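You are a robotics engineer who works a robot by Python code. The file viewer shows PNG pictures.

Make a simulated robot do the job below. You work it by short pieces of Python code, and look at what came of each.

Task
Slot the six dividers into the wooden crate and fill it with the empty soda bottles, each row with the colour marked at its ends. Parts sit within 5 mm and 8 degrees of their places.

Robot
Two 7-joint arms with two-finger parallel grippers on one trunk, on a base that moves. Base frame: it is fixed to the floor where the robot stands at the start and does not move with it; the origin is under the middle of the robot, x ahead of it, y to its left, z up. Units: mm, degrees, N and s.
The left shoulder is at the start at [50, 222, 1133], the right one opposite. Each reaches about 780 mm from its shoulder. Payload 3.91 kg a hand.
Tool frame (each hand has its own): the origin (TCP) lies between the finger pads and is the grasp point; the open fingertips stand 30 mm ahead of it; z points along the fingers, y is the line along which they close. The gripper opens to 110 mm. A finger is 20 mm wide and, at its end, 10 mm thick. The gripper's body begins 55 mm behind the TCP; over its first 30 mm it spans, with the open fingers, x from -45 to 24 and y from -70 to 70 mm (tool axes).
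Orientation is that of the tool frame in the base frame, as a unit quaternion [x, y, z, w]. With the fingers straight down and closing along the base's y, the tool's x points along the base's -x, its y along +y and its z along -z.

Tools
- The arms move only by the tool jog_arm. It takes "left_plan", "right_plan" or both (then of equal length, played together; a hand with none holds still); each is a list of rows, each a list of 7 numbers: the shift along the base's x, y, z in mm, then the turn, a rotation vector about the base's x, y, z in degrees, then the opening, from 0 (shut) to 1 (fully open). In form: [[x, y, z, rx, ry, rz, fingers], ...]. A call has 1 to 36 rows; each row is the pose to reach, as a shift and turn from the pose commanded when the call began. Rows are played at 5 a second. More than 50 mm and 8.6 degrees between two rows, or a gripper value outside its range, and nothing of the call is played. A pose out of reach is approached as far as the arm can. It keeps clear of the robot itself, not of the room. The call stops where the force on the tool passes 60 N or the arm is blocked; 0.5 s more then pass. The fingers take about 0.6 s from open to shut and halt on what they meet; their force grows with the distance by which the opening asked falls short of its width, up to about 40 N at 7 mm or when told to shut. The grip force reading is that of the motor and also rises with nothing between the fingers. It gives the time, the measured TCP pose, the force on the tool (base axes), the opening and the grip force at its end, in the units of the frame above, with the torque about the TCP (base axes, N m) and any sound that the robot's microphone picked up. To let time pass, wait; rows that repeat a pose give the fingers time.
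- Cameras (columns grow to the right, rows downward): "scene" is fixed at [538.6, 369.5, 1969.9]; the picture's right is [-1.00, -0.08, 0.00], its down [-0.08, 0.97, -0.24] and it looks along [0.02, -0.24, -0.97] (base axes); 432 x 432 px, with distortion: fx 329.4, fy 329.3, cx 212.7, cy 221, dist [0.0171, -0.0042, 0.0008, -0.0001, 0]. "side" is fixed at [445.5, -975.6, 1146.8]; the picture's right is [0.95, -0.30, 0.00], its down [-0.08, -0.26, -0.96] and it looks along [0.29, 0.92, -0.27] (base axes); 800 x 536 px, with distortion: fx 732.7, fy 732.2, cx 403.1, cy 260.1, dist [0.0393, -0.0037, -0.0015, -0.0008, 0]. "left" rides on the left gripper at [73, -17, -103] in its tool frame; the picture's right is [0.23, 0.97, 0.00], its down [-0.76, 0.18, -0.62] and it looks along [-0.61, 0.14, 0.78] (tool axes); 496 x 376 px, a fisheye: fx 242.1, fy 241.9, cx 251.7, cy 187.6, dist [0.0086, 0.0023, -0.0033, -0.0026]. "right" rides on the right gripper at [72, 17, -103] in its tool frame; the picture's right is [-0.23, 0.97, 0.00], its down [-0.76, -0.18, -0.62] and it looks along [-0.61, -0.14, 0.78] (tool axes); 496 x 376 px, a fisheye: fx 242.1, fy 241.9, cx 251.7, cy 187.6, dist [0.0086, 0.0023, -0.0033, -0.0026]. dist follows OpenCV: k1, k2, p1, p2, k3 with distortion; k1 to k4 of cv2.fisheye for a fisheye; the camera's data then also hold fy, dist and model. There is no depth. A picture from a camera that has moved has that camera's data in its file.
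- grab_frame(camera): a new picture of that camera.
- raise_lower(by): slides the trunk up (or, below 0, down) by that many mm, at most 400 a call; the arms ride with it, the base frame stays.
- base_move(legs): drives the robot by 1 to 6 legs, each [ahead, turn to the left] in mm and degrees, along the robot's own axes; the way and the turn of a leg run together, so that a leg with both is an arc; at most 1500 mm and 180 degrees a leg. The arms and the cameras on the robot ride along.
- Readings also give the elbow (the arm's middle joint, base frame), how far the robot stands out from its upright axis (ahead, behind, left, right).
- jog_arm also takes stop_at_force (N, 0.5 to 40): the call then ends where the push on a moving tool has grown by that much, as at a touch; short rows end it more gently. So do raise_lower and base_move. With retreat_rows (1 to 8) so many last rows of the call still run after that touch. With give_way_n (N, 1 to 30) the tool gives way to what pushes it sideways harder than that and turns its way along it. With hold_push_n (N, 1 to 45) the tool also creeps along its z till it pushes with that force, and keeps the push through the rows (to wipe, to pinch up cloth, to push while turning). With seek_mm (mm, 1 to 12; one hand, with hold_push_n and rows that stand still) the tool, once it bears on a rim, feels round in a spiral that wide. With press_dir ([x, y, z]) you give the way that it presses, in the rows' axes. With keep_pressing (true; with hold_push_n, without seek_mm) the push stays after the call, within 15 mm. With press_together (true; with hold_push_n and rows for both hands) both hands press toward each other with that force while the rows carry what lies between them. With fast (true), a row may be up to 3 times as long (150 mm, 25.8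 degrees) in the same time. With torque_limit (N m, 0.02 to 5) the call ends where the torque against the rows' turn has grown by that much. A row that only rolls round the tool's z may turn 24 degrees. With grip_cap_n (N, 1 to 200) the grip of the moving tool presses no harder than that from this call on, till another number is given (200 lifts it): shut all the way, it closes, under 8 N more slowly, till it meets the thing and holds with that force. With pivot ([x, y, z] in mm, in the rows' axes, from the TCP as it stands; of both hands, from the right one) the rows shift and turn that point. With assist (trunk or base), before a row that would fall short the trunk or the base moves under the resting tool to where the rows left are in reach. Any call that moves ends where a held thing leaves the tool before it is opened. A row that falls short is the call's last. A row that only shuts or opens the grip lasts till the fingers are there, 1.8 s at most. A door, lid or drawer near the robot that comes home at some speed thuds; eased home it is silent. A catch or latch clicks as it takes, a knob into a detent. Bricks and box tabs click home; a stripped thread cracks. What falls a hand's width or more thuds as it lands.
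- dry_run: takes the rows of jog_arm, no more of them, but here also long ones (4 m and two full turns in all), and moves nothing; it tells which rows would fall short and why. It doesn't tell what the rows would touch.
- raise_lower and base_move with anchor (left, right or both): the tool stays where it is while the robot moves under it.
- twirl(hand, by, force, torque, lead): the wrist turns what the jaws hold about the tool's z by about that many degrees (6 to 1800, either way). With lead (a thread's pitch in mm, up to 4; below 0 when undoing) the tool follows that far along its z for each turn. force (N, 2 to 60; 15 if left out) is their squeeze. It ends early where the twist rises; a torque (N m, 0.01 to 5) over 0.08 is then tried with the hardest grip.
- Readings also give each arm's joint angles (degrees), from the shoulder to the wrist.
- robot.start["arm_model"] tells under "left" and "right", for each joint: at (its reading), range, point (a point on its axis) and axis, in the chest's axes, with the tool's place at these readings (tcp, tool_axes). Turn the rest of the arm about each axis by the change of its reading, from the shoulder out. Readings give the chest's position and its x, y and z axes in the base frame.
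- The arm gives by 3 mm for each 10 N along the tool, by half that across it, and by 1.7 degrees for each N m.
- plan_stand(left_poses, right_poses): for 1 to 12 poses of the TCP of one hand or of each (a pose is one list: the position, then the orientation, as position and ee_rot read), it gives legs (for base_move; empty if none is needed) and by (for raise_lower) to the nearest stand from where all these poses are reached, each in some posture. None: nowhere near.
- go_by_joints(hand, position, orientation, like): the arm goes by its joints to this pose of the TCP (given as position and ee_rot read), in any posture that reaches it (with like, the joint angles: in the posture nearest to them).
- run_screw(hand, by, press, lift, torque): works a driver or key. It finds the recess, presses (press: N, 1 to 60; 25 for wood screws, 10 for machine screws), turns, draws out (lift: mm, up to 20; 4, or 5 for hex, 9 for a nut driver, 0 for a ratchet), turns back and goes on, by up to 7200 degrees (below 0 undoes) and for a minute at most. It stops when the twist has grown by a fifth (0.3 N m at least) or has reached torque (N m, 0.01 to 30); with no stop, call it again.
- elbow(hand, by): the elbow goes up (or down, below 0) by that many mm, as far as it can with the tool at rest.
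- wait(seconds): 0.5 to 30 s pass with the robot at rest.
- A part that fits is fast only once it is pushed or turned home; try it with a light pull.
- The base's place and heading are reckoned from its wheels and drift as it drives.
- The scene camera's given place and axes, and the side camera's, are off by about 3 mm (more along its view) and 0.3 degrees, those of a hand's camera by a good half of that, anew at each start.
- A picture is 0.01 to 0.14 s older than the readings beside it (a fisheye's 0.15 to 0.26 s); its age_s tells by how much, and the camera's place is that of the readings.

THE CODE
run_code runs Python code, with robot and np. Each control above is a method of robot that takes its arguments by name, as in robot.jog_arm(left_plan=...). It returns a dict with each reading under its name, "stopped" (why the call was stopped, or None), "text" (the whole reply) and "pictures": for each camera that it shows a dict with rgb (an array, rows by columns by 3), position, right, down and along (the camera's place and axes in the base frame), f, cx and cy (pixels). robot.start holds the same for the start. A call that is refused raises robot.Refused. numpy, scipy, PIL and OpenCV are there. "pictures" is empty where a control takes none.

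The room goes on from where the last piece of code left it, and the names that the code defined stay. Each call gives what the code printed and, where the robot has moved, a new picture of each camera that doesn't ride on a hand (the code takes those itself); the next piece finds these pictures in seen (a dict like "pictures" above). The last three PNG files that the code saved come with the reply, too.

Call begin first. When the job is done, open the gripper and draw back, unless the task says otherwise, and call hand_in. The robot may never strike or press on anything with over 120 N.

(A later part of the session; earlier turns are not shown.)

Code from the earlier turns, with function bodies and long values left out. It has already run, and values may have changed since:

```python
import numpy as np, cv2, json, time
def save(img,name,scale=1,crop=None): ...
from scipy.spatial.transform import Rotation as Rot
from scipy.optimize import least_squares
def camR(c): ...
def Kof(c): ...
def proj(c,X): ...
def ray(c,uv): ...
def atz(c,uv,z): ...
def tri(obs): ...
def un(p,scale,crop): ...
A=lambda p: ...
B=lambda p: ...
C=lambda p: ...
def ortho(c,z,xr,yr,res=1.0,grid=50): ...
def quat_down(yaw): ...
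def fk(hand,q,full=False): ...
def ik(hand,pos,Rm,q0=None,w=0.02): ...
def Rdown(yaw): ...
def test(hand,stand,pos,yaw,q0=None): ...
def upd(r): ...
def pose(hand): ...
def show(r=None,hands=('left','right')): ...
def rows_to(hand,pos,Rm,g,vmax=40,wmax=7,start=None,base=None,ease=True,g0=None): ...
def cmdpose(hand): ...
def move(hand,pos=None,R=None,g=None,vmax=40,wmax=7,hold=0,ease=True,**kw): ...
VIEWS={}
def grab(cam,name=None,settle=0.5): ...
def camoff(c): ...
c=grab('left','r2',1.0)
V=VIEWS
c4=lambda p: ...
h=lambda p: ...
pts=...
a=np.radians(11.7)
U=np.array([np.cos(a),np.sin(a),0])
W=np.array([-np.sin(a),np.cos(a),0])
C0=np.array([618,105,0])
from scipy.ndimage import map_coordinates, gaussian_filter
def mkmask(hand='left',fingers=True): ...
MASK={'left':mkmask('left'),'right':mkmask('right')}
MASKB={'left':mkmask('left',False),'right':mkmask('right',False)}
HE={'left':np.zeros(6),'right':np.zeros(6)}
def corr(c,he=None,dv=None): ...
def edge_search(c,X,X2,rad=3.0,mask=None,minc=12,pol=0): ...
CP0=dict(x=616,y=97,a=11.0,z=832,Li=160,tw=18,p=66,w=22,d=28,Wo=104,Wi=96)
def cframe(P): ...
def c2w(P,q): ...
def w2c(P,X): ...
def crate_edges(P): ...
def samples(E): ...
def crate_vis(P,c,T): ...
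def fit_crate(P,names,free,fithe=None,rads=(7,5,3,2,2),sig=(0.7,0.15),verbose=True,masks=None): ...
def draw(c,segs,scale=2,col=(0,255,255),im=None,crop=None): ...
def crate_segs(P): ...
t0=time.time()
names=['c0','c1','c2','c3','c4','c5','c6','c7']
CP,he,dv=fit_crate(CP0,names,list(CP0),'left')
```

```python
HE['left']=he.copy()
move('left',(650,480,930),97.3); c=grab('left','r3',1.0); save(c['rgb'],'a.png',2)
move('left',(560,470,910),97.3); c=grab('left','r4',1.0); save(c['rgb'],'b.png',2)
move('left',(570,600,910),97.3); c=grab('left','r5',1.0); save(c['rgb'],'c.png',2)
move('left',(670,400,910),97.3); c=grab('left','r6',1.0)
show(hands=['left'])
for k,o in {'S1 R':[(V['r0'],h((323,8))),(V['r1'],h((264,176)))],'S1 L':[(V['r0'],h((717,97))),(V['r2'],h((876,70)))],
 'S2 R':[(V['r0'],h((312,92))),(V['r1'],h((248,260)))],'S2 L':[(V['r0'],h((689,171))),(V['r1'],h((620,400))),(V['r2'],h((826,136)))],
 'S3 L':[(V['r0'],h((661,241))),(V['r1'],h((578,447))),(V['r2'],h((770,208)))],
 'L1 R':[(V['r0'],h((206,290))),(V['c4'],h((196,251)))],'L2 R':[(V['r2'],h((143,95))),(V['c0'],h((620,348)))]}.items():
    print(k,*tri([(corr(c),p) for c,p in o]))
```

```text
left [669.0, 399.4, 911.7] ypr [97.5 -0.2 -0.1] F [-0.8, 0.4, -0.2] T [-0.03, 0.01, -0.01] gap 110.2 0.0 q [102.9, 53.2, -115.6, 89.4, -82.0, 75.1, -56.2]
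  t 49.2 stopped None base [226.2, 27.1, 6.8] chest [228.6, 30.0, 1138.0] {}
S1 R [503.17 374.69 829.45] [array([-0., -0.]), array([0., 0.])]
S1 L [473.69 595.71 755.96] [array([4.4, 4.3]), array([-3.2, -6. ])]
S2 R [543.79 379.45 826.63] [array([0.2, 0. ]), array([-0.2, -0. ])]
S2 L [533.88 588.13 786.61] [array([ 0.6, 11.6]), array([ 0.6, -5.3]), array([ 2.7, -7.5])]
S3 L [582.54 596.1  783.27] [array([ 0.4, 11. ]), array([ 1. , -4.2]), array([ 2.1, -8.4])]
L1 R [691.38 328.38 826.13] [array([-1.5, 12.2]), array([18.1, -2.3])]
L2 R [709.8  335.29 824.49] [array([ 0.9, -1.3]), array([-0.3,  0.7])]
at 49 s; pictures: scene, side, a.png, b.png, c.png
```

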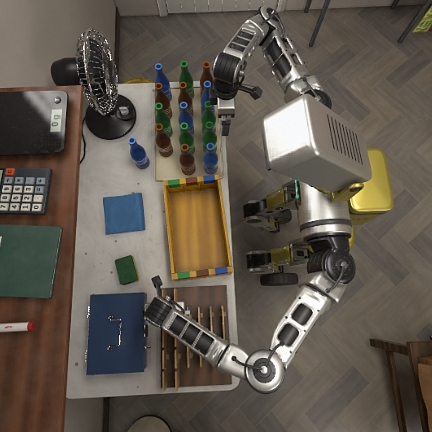

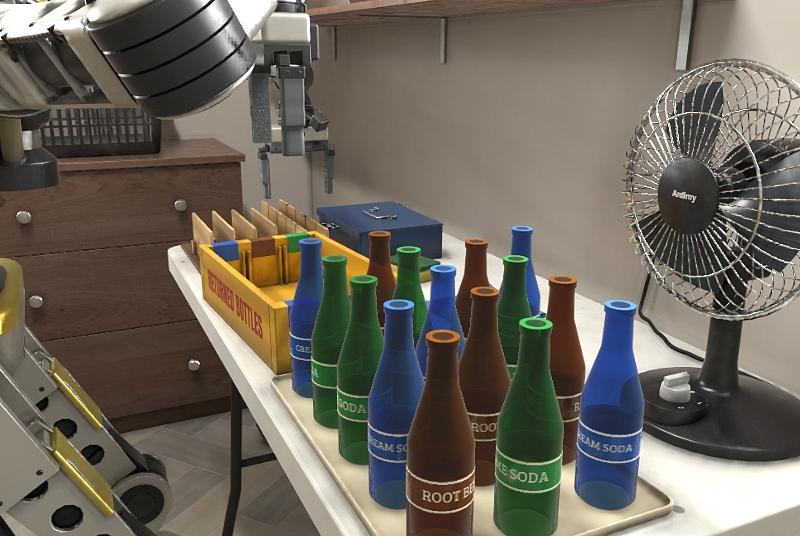

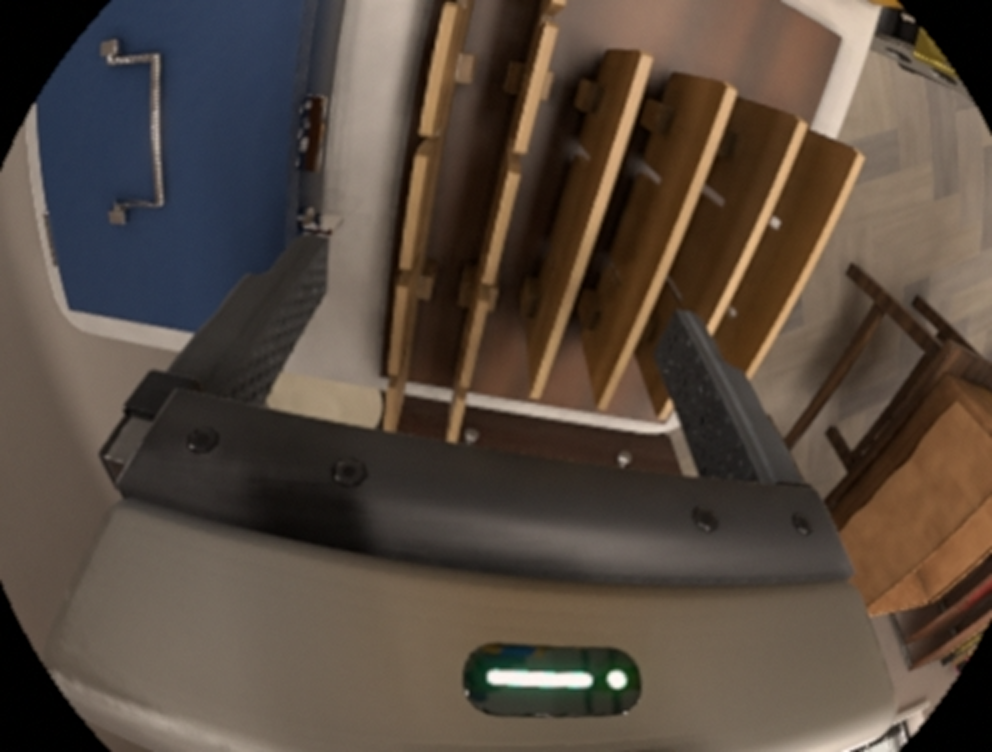

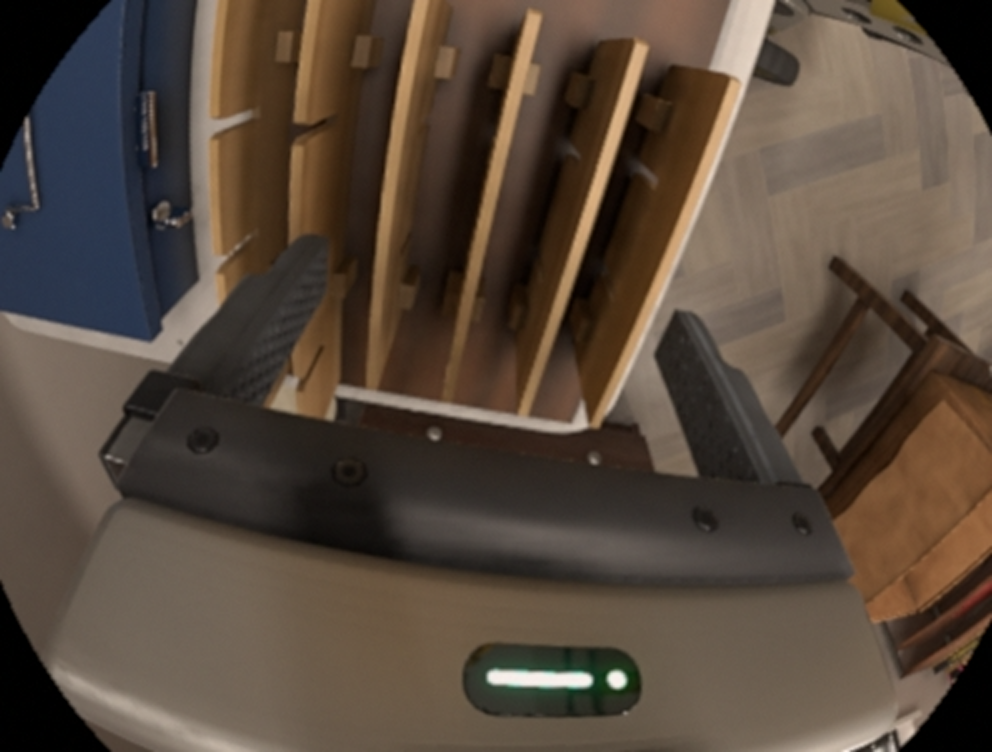

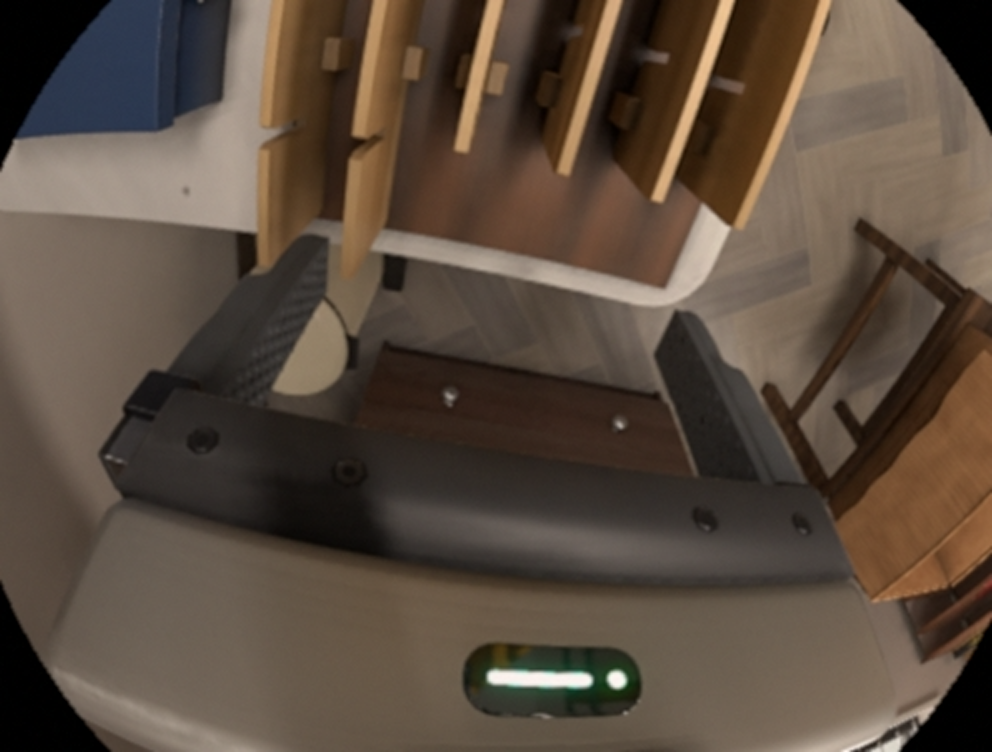

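```python
BD=dict(T=5.0,LL=318.0,LS=188.0,H=70.0,sw=7.0,p=65.0,sd=35.0)
def bframe(b):
    R=Rot.from_euler('ZYX',[b[3],b[4],b[5]],degrees=True).as_matrix(); return np.array(b[:3]),R
def b2w(b,q):
    o,R=bframe(b); return o+np.array(q,float)@R.T
def board_parts(kind,D):
    # boxes (v0,v1,z0,z1)
    L=(D['LL'] if kind=='L' else D['LS'])/2; sl=np.array([-1.5,-.5,.5,1.5] if kind=='L' else [-.5,.5])*D['p']
    ed=np.r_[-L,np.stack([sl-D['sw']/2,sl+D['sw']/2],1).ravel(),L].reshape(-1,2)
    if kind=='L': return [(a,b,-D['sd'],0) for a,b in ed]+[(-L,L,-D['H'],-D['sd'])]
    return [(a,b,-D['H'],-D['H']+D['sd']) for a,b in ed]+[(-L,L,-D['H']+D['sd'],0)]
def board_edges(kind,D,bottom=True):
    E=[];t=D['T']/2; L=(D['LL'] if kind=='L' else D['LS'])/2; H=D['H']; bx=board_parts(kind,D)
    tops=bx[:-1] if kind=='L' else bx[-1:]
    for a,b,_,_ in tops:
        for s in(-1,1): E.append(((s*t,a,0),(s*t,b,0),5 if kind=='L' else 14,('top',s)))
        for v in(a,b): E.append(((-t,v,0),(t,v,0),1,('tend',0)))
    for s in(-1,1):
        for e in(-1,1): E.append(((s*t,e*L,0),(s*t,e*L,-H),7,('end',s,e)))
        for i,(a,b,z0,z1) in enumerate(bx[:-1]):
            if i>0: E.append(((s*t,a,z0),(s*t,a,z1),3,('slot',s,-1)))
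            if i<len(bx)-2: E.append(((s*t,b,z0),(s*t,b,z1),3,('slot',s,1)))
        if bottom:
            for a,b,_,_ in (bx[-1:] if kind=='L' else bx[:-1]): E.append(((s*t,a,-H),(s*t,b,-H),14 if kind=='L' else 5,('bot',s)))
    return E
def occluded(cpos,X,boards,D,shr=0.3):
    occ=np.zeros(len(X),bool)
    for kind,b in boards:
        o,R=bframe(b); p=(cpos-o)@R; d=(X-o)@R-p
        for v0,v1,z0,z1 in board_parts(kind,D):
            lo=np.array([-D['T']/2+shr,v0+shr,z0+shr]);hi=np.array([D['T']/2-shr,v1-shr,z1-shr])
            with np.errstate(divide='ignore',invalid='ignore'):
                t0=(lo-p)/d;t1=(hi-p)/d
            tn=np.minimum(t0,t1).max(1);tf=np.maximum(t0,t1).min(1)
            occ|=(tn<tf)&(tn<1)&(tf>0)
    return occ
def board_vis(b,c,X,T,boards,D):
    o,R=bframe(b); q=(np.array(c['position'])-o)@R; ok=~occluded(np.array(c['position']),b2w(b,X),boards,D)
    for i,t in enumerate(T):
        if t[0] in('end','slot'):
            f1=t[1]*(q[0]-X[i,0])>0; f2=t[2]*(q[1]-X[i,1])>0
            ok[i]&=(f1!=f2) and abs(q[0])>12   # outline edges only
        elif t[0]=='bot': ok[i]&=t[1]*q[0]>15
    return ok
def fit_boards(boards,names,freeD=(),rads=(5,3,2,1.5),sig=(0.5,0.08),D=None,bs=(50,50,50,5,2,0.3),verbose=True,others=(),dv0=None,visf=None):
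    D=dict(D or BD); B=[np.array(b,float) for k,b in boards]; K=[k for k,b in boards]; B0=[b.copy() for b in B]
    dv0=dv0 or {n:np.zeros(6) for n in names}; dv={n:dv0[n].copy() for n in names}
    for rad in rads:
        obs={}
        for n in names:
            c=corr(V[n],None,dv[n]); m=V[n].get('mask',MASK.get(V[n].get('hand'))); UV=[];NN=[];OK=[]
            for k,b in zip(K,B):
                X,Dd,T=samples(board_edges(k,D)); uv,nn,ok=edge_search(c,b2w(b,X),b2w(b,X+Dd*0.5),rad,m)
                ok&=board_vis(b,c,X,T,list(zip(K,B))+list(others),D)
                if visf: ok&=visf(c,b2w(b,X))
                UV.append(uv);NN.append(nn);OK.append(ok)
            ok=np.concatenate(OK); obs[n]=(np.concatenate(UV)[ok],np.concatenate(NN)[ok],ok)
        def unpack(x):
            Q=dict(D);Q.update(zip(freeD,x[:len(freeD)]));i=len(freeD)
            Bs=[x[i+6*k:i+6*k+6] for k in range(len(K))];i+=6*len(K)
            return Q,Bs,{n:x[i+6*k:i+6*k+6] for k,n in enumerate(names)}
        cache={}
        def f(x,parts=False):
            Q,Bs,d=unpack(x); key=tuple(x[:len(freeD)])
            if key not in cache: cache[key]={k:samples(board_edges(k,Q))[0] for k in set(K)}
            Xw=np.concatenate([b2w(b,cache[key][k]) for k,b in zip(K,Bs)]); r=[];pr=[]
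            for n in names:
                uv,nn,ok=obs[n]
                e=((proj(corr(V[n],None,d[n]),Xw[ok])-uv)*nn).sum(1)/0.4 if ok.any() else np.zeros(0)
                r.append(np.sign(e)*np.sqrt(np.log1p(e**2))); pr.append((d[n]-dv0[n])/np.repeat(sig,3))
            pr+=[(b-b0)/np.array(bs) for b,b0 in zip(Bs,B0)]
            return r if parts else np.concatenate(r+pr)
        s=least_squares(f,np.r_[[D[k] for k in freeD],np.concatenate(B),np.concatenate([dv[n] for n in names])],max_nfev=10); D,B,dv=unpack(s.x)
    if verbose:
        for n,r in zip(names,f(s.x,True)): print(n,len(r),'med px %.2f'%(np.median(np.abs(r))*0.4 if len(r) else 0),dv[n])
        print({k:round(float(v),2) for k,v in D.items()})
        for k,b in zip(K,B): print(k,b)
    return list(zip(K,B)),D,dv
def board_segs(kind,b,D=None): return [(b2w(b,a),b2w(b,e)) for a,e,n,t in board_edges(kind,D or BD)]
for n,ps in [('r3',[(648,55),(733,89),(803,124),(861,157)]),('r5',[(737,226),(657,199),(563,173),(460,150),(348,275),(263,266)])]:
    print(atz(corr(V[n]),[h(p) for p in ps],827))
```

```text
[[620.18 390.58 827.  ]
 [579.81 385.49 827.  ]
 [540.02 380.75 827.  ]
 [499.74 375.48 827.  ]]
[[477.14 556.47 827.  ]
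 [516.45 561.9  827.  ]
 [556.16 567.52 827.  ]
 [596.35 572.91 827.  ]
 [626.4  640.85 827.  ]
 [667.28 648.66 827.  ]]
at 49 s; pictures: none, as the robot has not moved
```

```python
t0=time.time()
bo=[('S',[488,467,827,7.2,0,0]),('S',[528,472,827,7.2,0,0]),('S',[568,477,827,7.2,0,0]),('S',[608,482,827,7.2,0,0]),('L',[647,486,827,7.2,0,0]),('L',[687,491,827,7.2,0,0])]
names=['r0','r1','r2','r3','r4','r5','r6']
BO,BD1,dvb=fit_boards(bo,names,freeD=('T','LL','LS','sw','H'),rads=(3,2.5,2,1.5)); print(time.time()-t0)
for n,fn in zip(['r1','r2','r5'],'abc'): save(draw(corr(V[n],None,dvb[n]),sum([board_segs(k,b,BD1) for k,b in BO],[]),3,crop=(50,0,470,230)),fn+'.png')
```

```text
r0 299 med px 0.10 [-0.36 -0.04 -1.5   0.02  0.09  0.  ]
r1 136 med px 0.10 [-0.15  0.39  0.19  0.08  0.03 -0.06]
r2 216 med px 0.11 [-0.47  0.46 -0.28  0.05  0.04 -0.04]
r3 297 med px 0.13 [-0.28 -0.76 -0.47 -0.11 -0.03 -0.01]
r4 237 med px 0.13 [ 0.58  0.91  0.66  0.11 -0.13  0.06]
r5 147 med px 0.08 [ 0.42 -0.7   0.52 -0.07 -0.02 -0.  ]
r6 202 med px 0.13 [ 0.26 -0.25  0.87 -0.06  0.08  0.1 ]
{'T': 5.37, 'LL': 315.81, 'LS': 186.85, 'H': 79.06, 'sw': 6.54, 'p': 65.0, 'sd': 35.0}
S [490.17 465.2  829.1    7.67  -0.09  -0.06]
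S [529.61 470.37 829.07   7.58   0.03  -0.02]
S [569.12 475.59 828.94   7.59   0.     0.03]
S [608.71 480.97 828.91   7.55   0.12   0.01]
L [648.44 486.04 828.55   7.58  -0.06   0.05]
L [688.26 491.32 828.06   7.57  -0.08   0.08]
11.091784000396729
at 49 s; pictures: a.png, b.png, c.png
```

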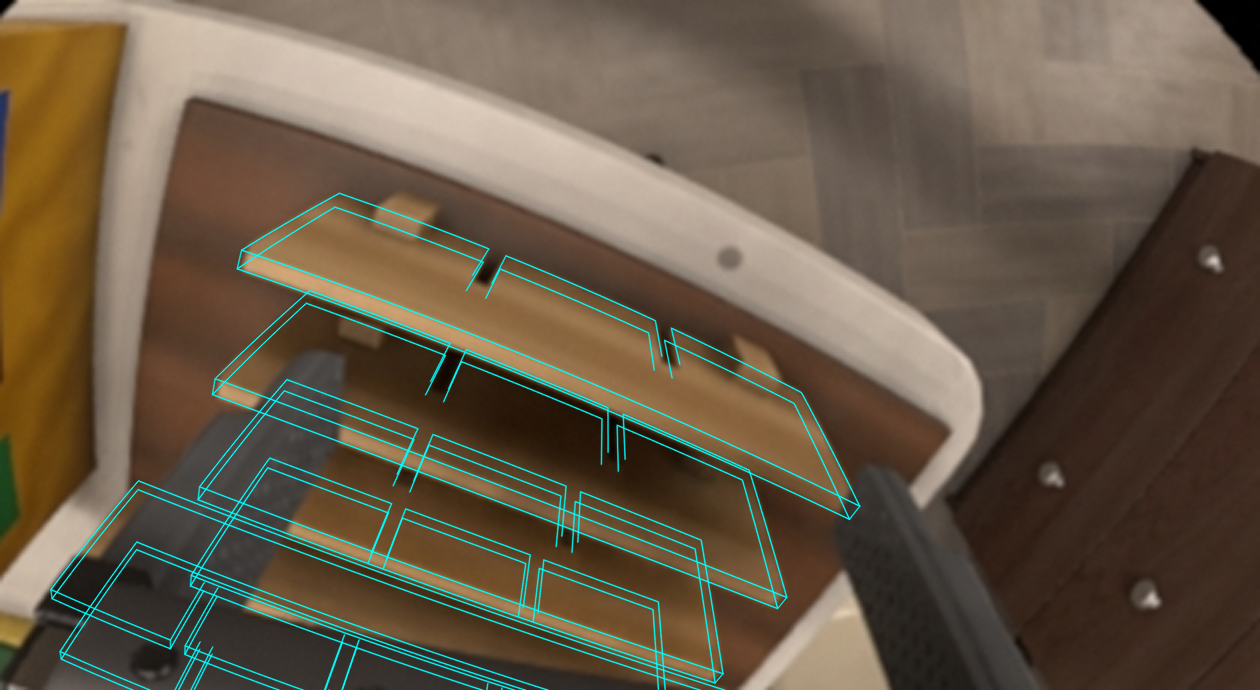

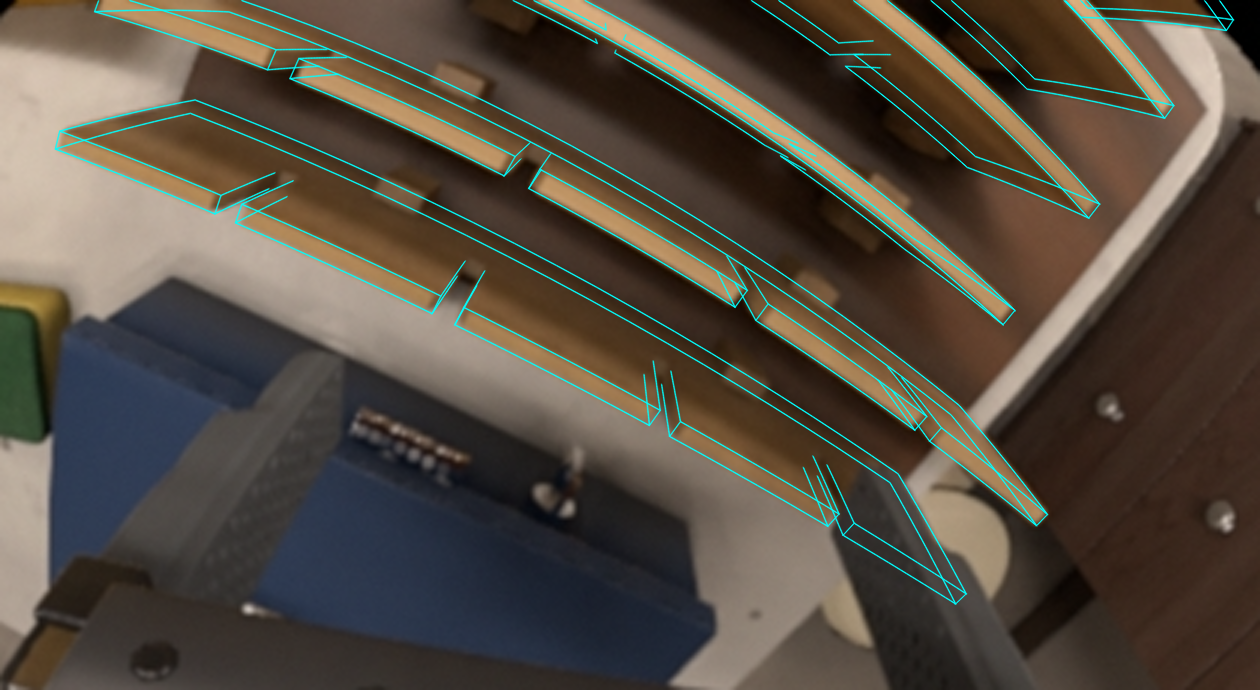

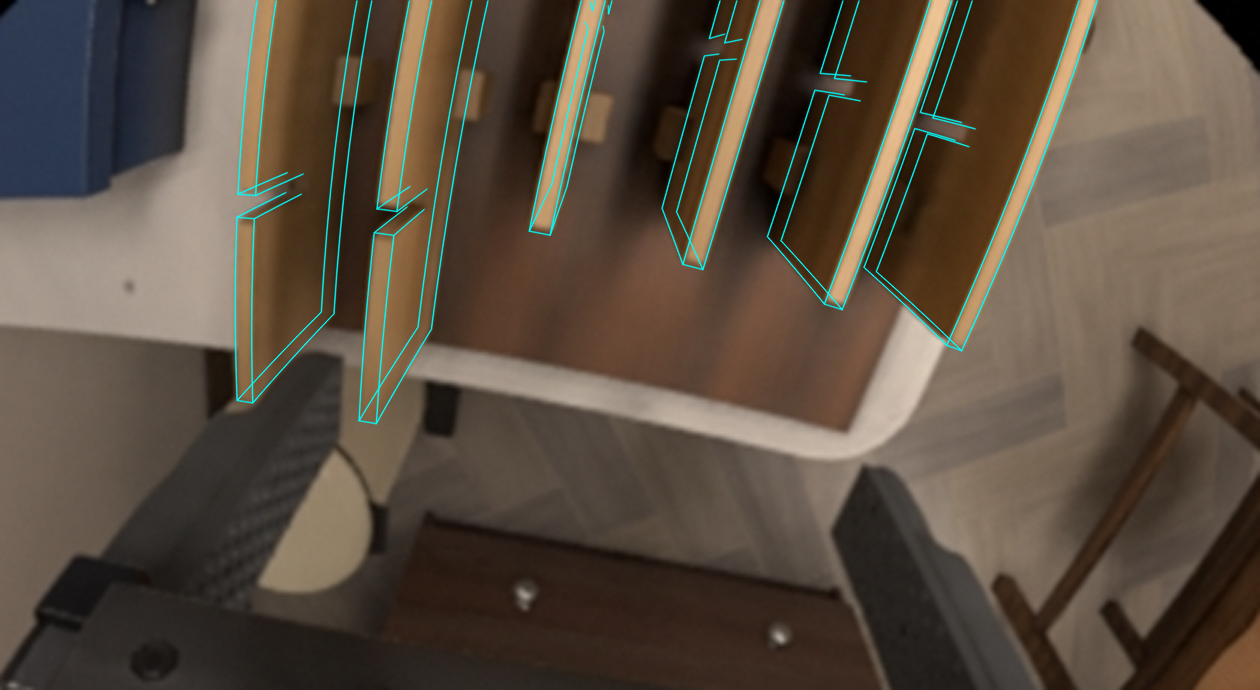

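```python
BD.update(T=5.2,LL=316.0,LS=187.0,H=79.0,sw=6.8,sd=40.0)
b=BO[5][1]
move('left',(b[0],b[1],875),90+b[3],g=22/110,hold=3)
c=grab('left','g0',1.0); show(hands=['left'])
save(draw(corr(c),board_segs('L',b),2),'a.png')
save(c['rgb'],'b.png',2)
```

```text
left [689.5, 491.0, 874.1] ypr [97.5 -0.   0.2] F [0.5, -0.2, -0.1] T [-0.02, 0.04, 0.0] gap 21.8 0.1 q [94.3, 52.9, -114.1, 69.3, -79.9, 71.8, -75.3]
  t 51.7 stopped None base [226.2, 27.1, 6.8] chest [228.2, 28.7, 1145.6] {}
at 52 s; pictures: scene, side, a.png, b.png
```

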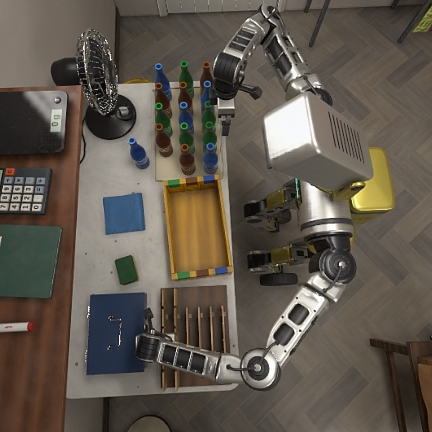

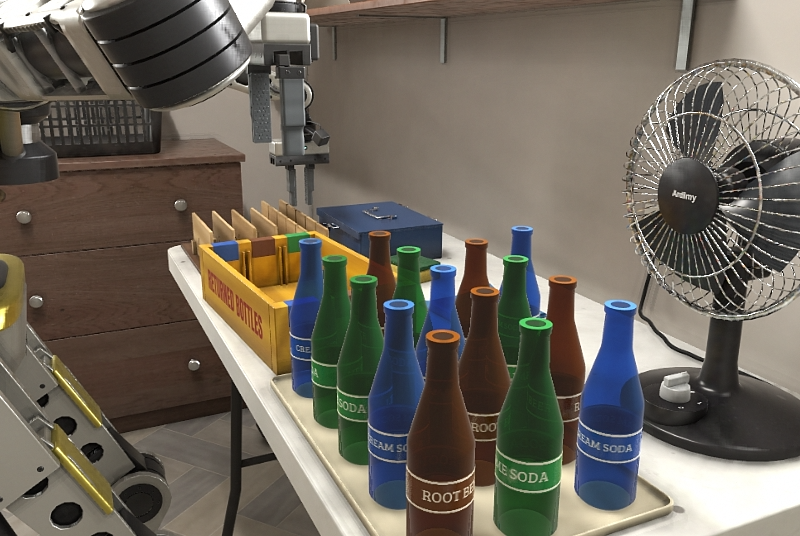

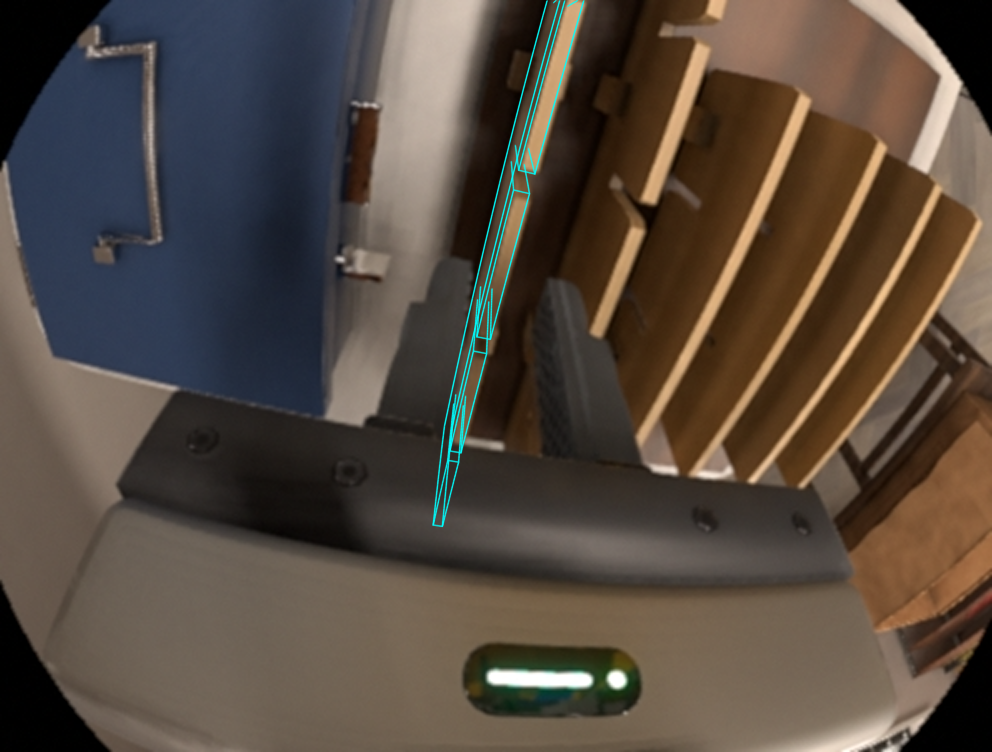

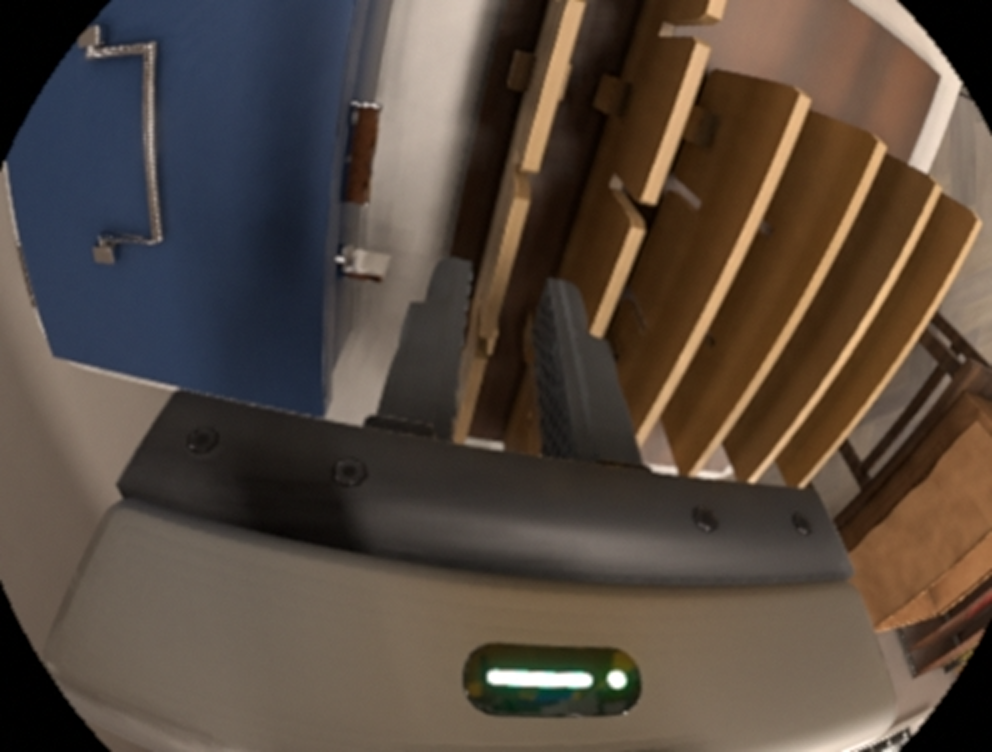

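```python
def fmask(gap):
    # left camera: body + fingers at that gap
    m=MASKB['left'].copy(); k=(gap-22)/88
    f1=np.array([(355,420),(400,295),(435,248),(480,252),(480,300),(458,445)])/2+np.array([-85*k,-12*k])
    f2=np.array([(528,320),(540,270),(580,275),(615,340),(655,470),(535,470)])/2+np.array([66*k,15*k])
    for p in(f1,f2): cv2.fillPoly(m,[p.round().astype(np.int32)],0)
    return m
move('left',(b[0],b[1],813),vmax=10,stop_at_force=6)
c=grab('left','g1',1.0); c['mask']=fmask(22); show(hands=['left'])
_,_,d=fit_boards(BO,['g1'],bs=(0.05,0.05,0.05,0.01,0.01,0.01),sig=(1,0.2),rads=(3,2,1.5),verbose=False); print(d)
r=move('left',g=0,hold=5); show(hands=['left'])
c=grab('left','g2',0.5); save(c['rgb'],'a.png',2); show(hands=['left'])
```

```text
left [688.7, 490.4, 814.7] ypr [97.5 -0.1  0.2] F [0.4, 0.3, -0.2] T [0.01, 0.03, 0.02] gap 21.8 0.0 q [86.0, 49.7, -113.9, 64.0, -79.9, 64.9, -77.0]
  t 55.8 stopped None base [226.2, 27.1, 6.8] chest [228.2, 28.7, 1145.6] {}
{'g1': array([ 0.49,  0.42,  1.89, -0.06,  0.06, -0.09])}
left [688.7, 490.4, 814.7] ypr [97.5 -0.1  0.2] F [-0.8, -0.4, 0.3] T [-0.03, 0.03, -0.03] gap 4.3 40.2 q [86.0, 49.7, -113.9, 64.0, -79.9, 64.9, -77.0]
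  t 57.4 stopped None base [226.2, 27.1, 6.8] chest [228.2, 28.7, 1145.6] {}
left [688.7, 490.4, 814.7] ypr [97.5 -0.1  0.2] F [0.2, -0.4, 0.1] T [0.04, 0.0, -0.01] gap 4.3 40.4 q [86.0, 49.7, -113.9, 64.0, -79.9, 64.9, -77.0]
  t 57.9 stopped None base [226.2, 27.1, 6.8] chest [228.2, 28.7, 1145.6] {}
at 58 s; pictures: scene, side, a.png
```

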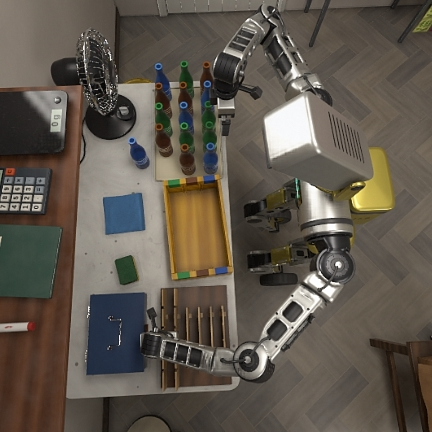

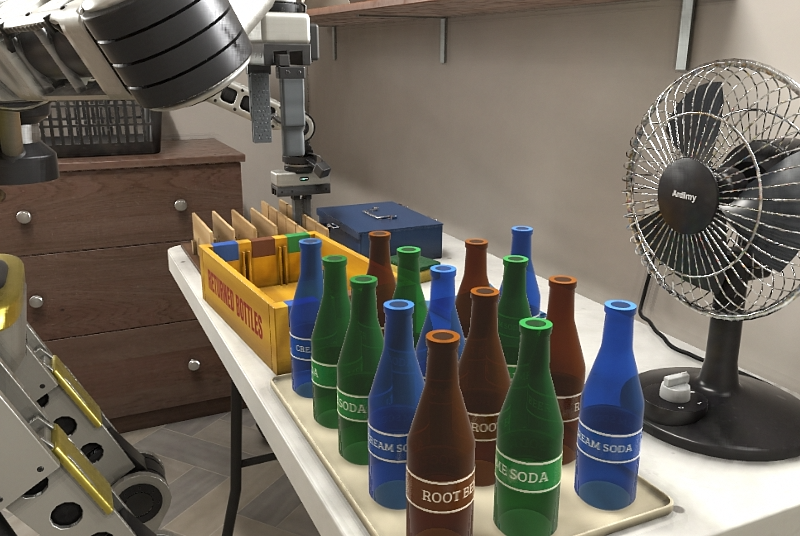

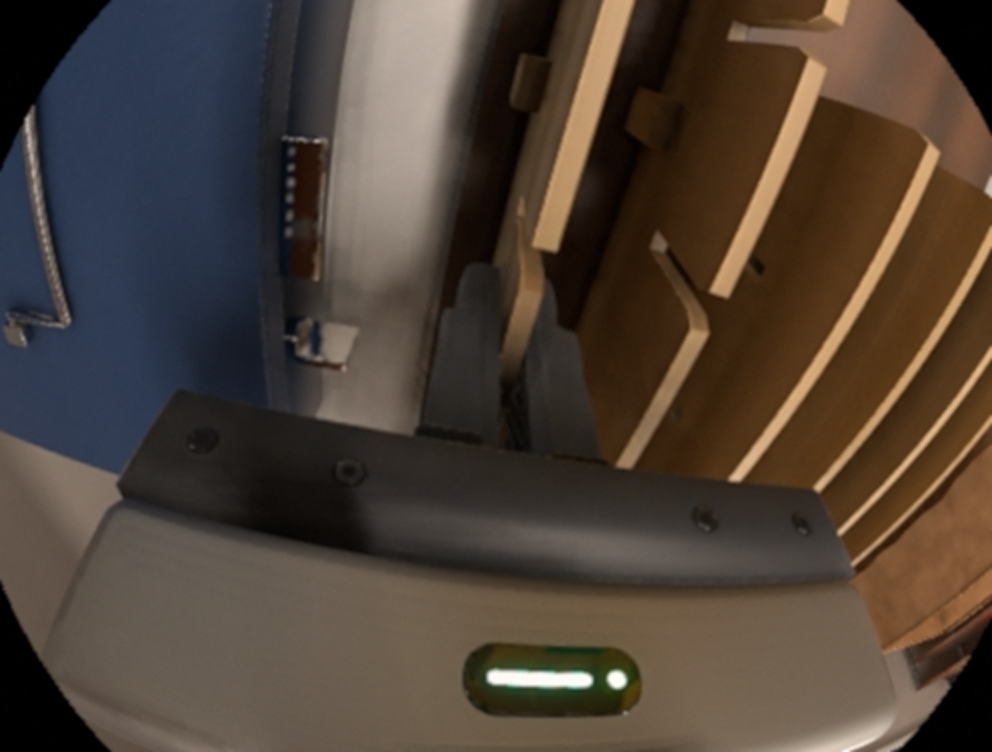

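```python
c=V['g2']; c['mask']=fmask(5)
Bg,Dg,dg=fit_boards(BO,['g2'],freeD=('T',),bs=(0.1,0.1,0.1,0.03,0.1,0.01),sig=(1,0.2),rads=(3,2,1.5),verbose=True)
def in_cam(c,b):
    o,R=bframe(b); Rc=camR(c); return Rc@(o-c['position']),Rc@R
def from_cam(c,hb):
    Rc=camR(c); return np.r_[c['position']+Rc.T@hb[0],Rot.from_matrix(Rc.T@hb[1]).as_euler('ZYX',degrees=True)]
HB=in_cam(corr(c,None,dg['g2']),Bg[5][1])
p,_=cmdpose('left')
move('left',p+[0,0,40],vmax=8,stop_at_force=8); show(hands=['left'])
move('left',(p[0],p[1],935),vmax=25); show(hands=['left'])
tg=c2w(CP,(32.5,0,925))
move('left',tg,90+CP['a'],vmax=30)
c=grab('left','h0',1.0); c['mask']=fmask(5); show(hands=['left'])
im=draw(corr(c),crate_segs(CP),2); im=draw(corr(c),board_segs('L',from_cam(corr(c),HB)),2,(255,0,255),im); save(im,'a.png'); save(c['rgb'],'b.png',2)
```

```text
g2 124 med px 0.17 [ 0.06  0.08  1.74  0.    0.01 -0.17]
{'T': 5.39, 'LL': 316.0, 'LS': 187.0, 'H': 79.0, 'sw': 6.8, 'p': 65.0, 'sd': 40.0}
S [490.17 465.2  829.11   7.67  -0.08  -0.06]
S [529.62 470.38 829.05   7.58   0.04  -0.02]
S [569.14 475.57 828.93   7.59   0.01   0.03]
S [608.77 480.91 828.87   7.56   0.12   0.01]
L [648.31 486.1  828.61   7.56  -0.09   0.05]
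L [688.32 491.34 828.05   7.58  -0.01   0.08]
left [687.4, 490.6, 855.6] ypr [97.5 -0.   0.2] F [-0.5, -0.8, -0.6] T [0.01, -0.02, 0.02] gap 4.3 39.8 q [91.0, 52.4, -113.1, 68.3, -80.8, 69.7, -75.5]
  t 59.9 stopped None base [226.2, 27.1, 6.8] chest [228.1, 28.7, 1145.6] {}
left [687.0, 491.2, 938.3] ypr [97.5 -0.1  0.2] F [-0.1, -0.4, -0.5] T [0.02, 0.0, 0.0] gap 4.3 40.0 q [101.8, 54.8, -112.8, 71.8, -79.3, 80.0, -74.8]
  t 61.3 stopped None base [226.2, 27.1, 6.8] chest [228.4, 29.5, 1143.7] {}
left [648.1, 111.6, 925.2] ypr [102.3   0.2   0.1] F [-0.2, -0.4, -1.5] T [-0.02, 0.03, 0.01] gap 4.3 39.9 q [100.1, 17.6, -108.4, 95.6, -81.6, 73.8, -9.5]
  t 65.5 stopped None base [226.2, 27.1, 6.8] chest [227.7, 31.1, 1148.3] {}
at 66 s; pictures: scene, side, a.png, b.png
```

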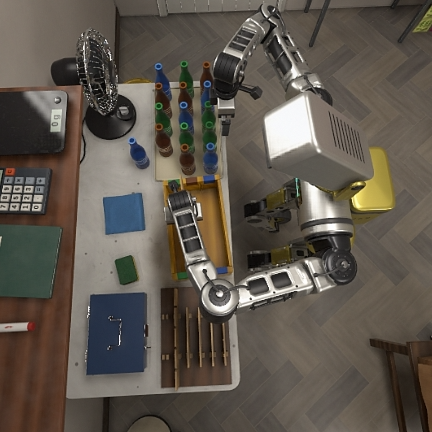

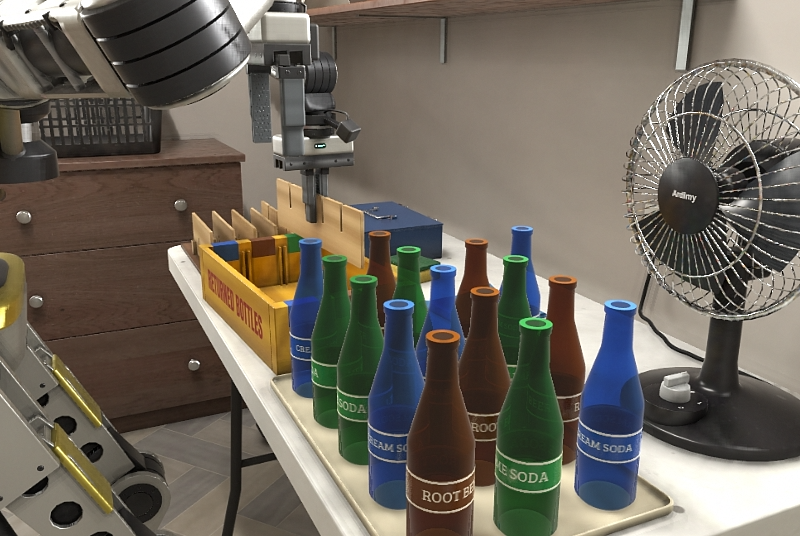

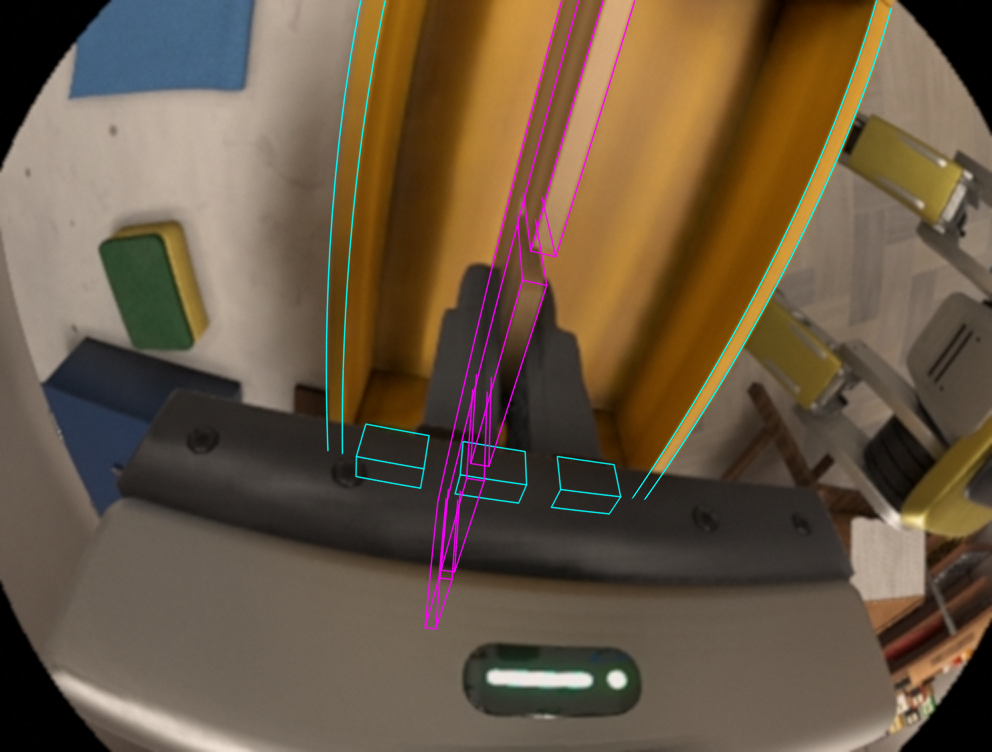

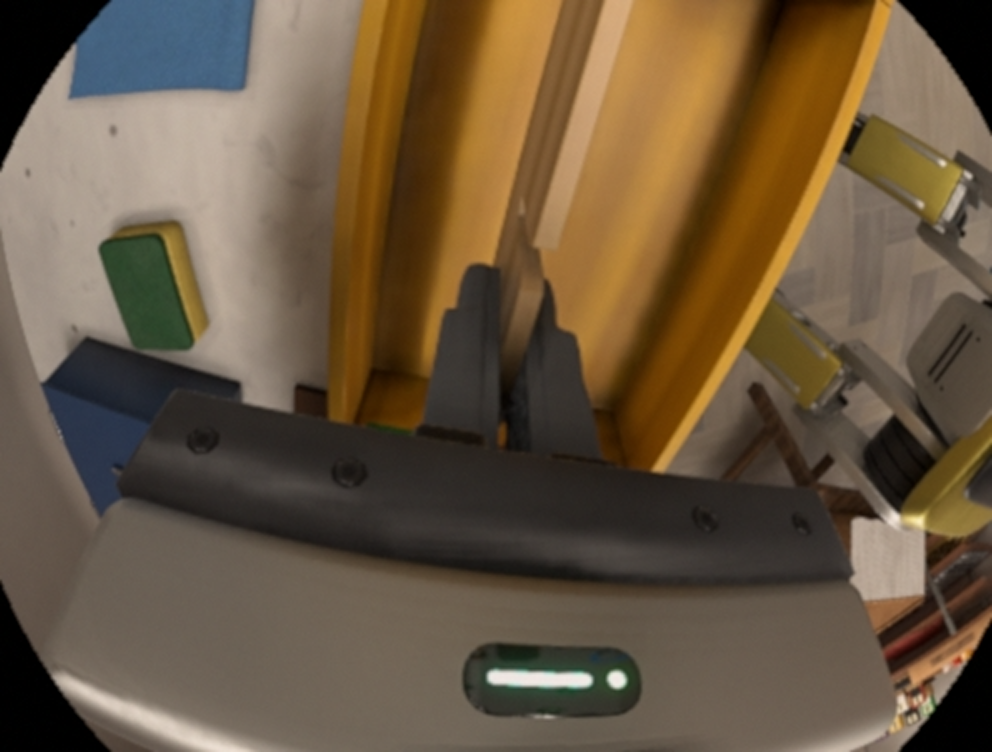

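```python
def board_mask(c,kind,b,m,pad=3):
    m=m.copy(); mm=np.zeros_like(m); t=BD['T']/2
    L=(BD['LL'] if kind=='L' else BD['LS'])/2
    vs=np.linspace(-L,L,41)
    for v0,v1 in zip(vs[:-1],vs[1:]):
        p=proj(c,b2w(b,[(u,v,z) for u in(-t,t) for v in(v0,v1) for z in(0,-BD['H'])]))
        cv2.fillConvexPoly(mm,cv2.convexHull(p.round().astype(np.int32)),1)
    m[cv2.dilate(mm,np.ones((2*pad+1,2*pad+1),np.uint8))>0]=0
    return m
def rel_fit(name,kind,HB,fn=None,verbose=False):
    c=V[name]; m0=fmask(5)
    c['mask']=board_mask(corr(c),kind,from_cam(corr(c),HB),m0,5)
    _,_,dv=fit_crate(CP,[name],[],None,rads=(4,2.5,1.5),sig=(0.7,0.15),verbose=verbose)
    cc=corr(c,None,dv[name]); c['mask']=m0
    b0=from_cam(cc,HB)
    Bf,_,_=fit_boards([(kind,b0)],[name],rads=(3,2,1.5),sig=(1e-3,1e-4),bs=(0.7,0.7,0.5,0.3,0.3,0.1),dv0=dv,verbose=verbose)
    b=Bf[0][1]; L=(BD['LL'] if kind=='L' else BD['LS'])/2
    ends=w2c(CP,b2w(b,[(0,-L,-BD['H']),(0,L,-BD['H'])])); top=w2c(CP,b2w(b,(0,0,0)))
    print(name,'dv',dv[name],'fit-prior',b-b0); print('  bottom corners',ends[0],ends[1],'top mid',top,'yaw rel %.2f lean %.2f tilt %.2f'%(b[3]-CP['a'],b[4],b[5]))
    if fn:
        im=draw(cc,crate_segs(CP),3,crop=(100,0,460,240)); im=draw(cc,board_segs(kind,b),3,(255,0,255),im,crop=(100,0,460,240)); save(im,fn)
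    return b,cc
save(V['g2']['rgb'],'b.png',6,(230,0,430,190))
BD['sw']=7.5
b,cc=rel_fit('h0','L',HB,'a.png',True)
c=corr(V['h0']); print('in tool',V['h0']['Rt'].T@(from_cam(c,in_cam(cc,b))[:3]-V['h0']['tcp']))
```

```text
h0 43 med px 0.09 [ 0.57  0.12  1.11  0.03 -0.05  0.01]
{'x': 615.64, 'y': 103.62, 'a': 12.23, 'z': 835.55, 'Li': 159.63, 'tw': 19.87, 'p': 64.81, 'w': 21.1, 'd': 28.61, 'Wo': 104.08, 'Wi': 94.8} None
h0 15 med px 0.11 [ 0.57  0.12  1.11  0.03 -0.05  0.01]
{'T': 5.2, 'LL': 316.0, 'LS': 187.0, 'H': 79.0, 'sw': 7.5, 'p': 65.0, 'sd': 40.0}
L [645.46 113.5  938.86  12.45  -0.34  -0.27]
h0 dv [ 0.57  0.12  1.11  0.03 -0.05  0.01] fit-prior [-0.21  0.57  0.07 -0.05 -0.06  0.  ]
  bottom corners [  32.29 -155.02  860.6 ] [ 31.11 160.97 859.11] top mid [ 31.23   3.35 938.86] yaw rel 0.22 lean -0.34 tilt -0.27
in tool [ -2.35   2.85 -12.54]
at 66 s; pictures: b.png, a.png
```

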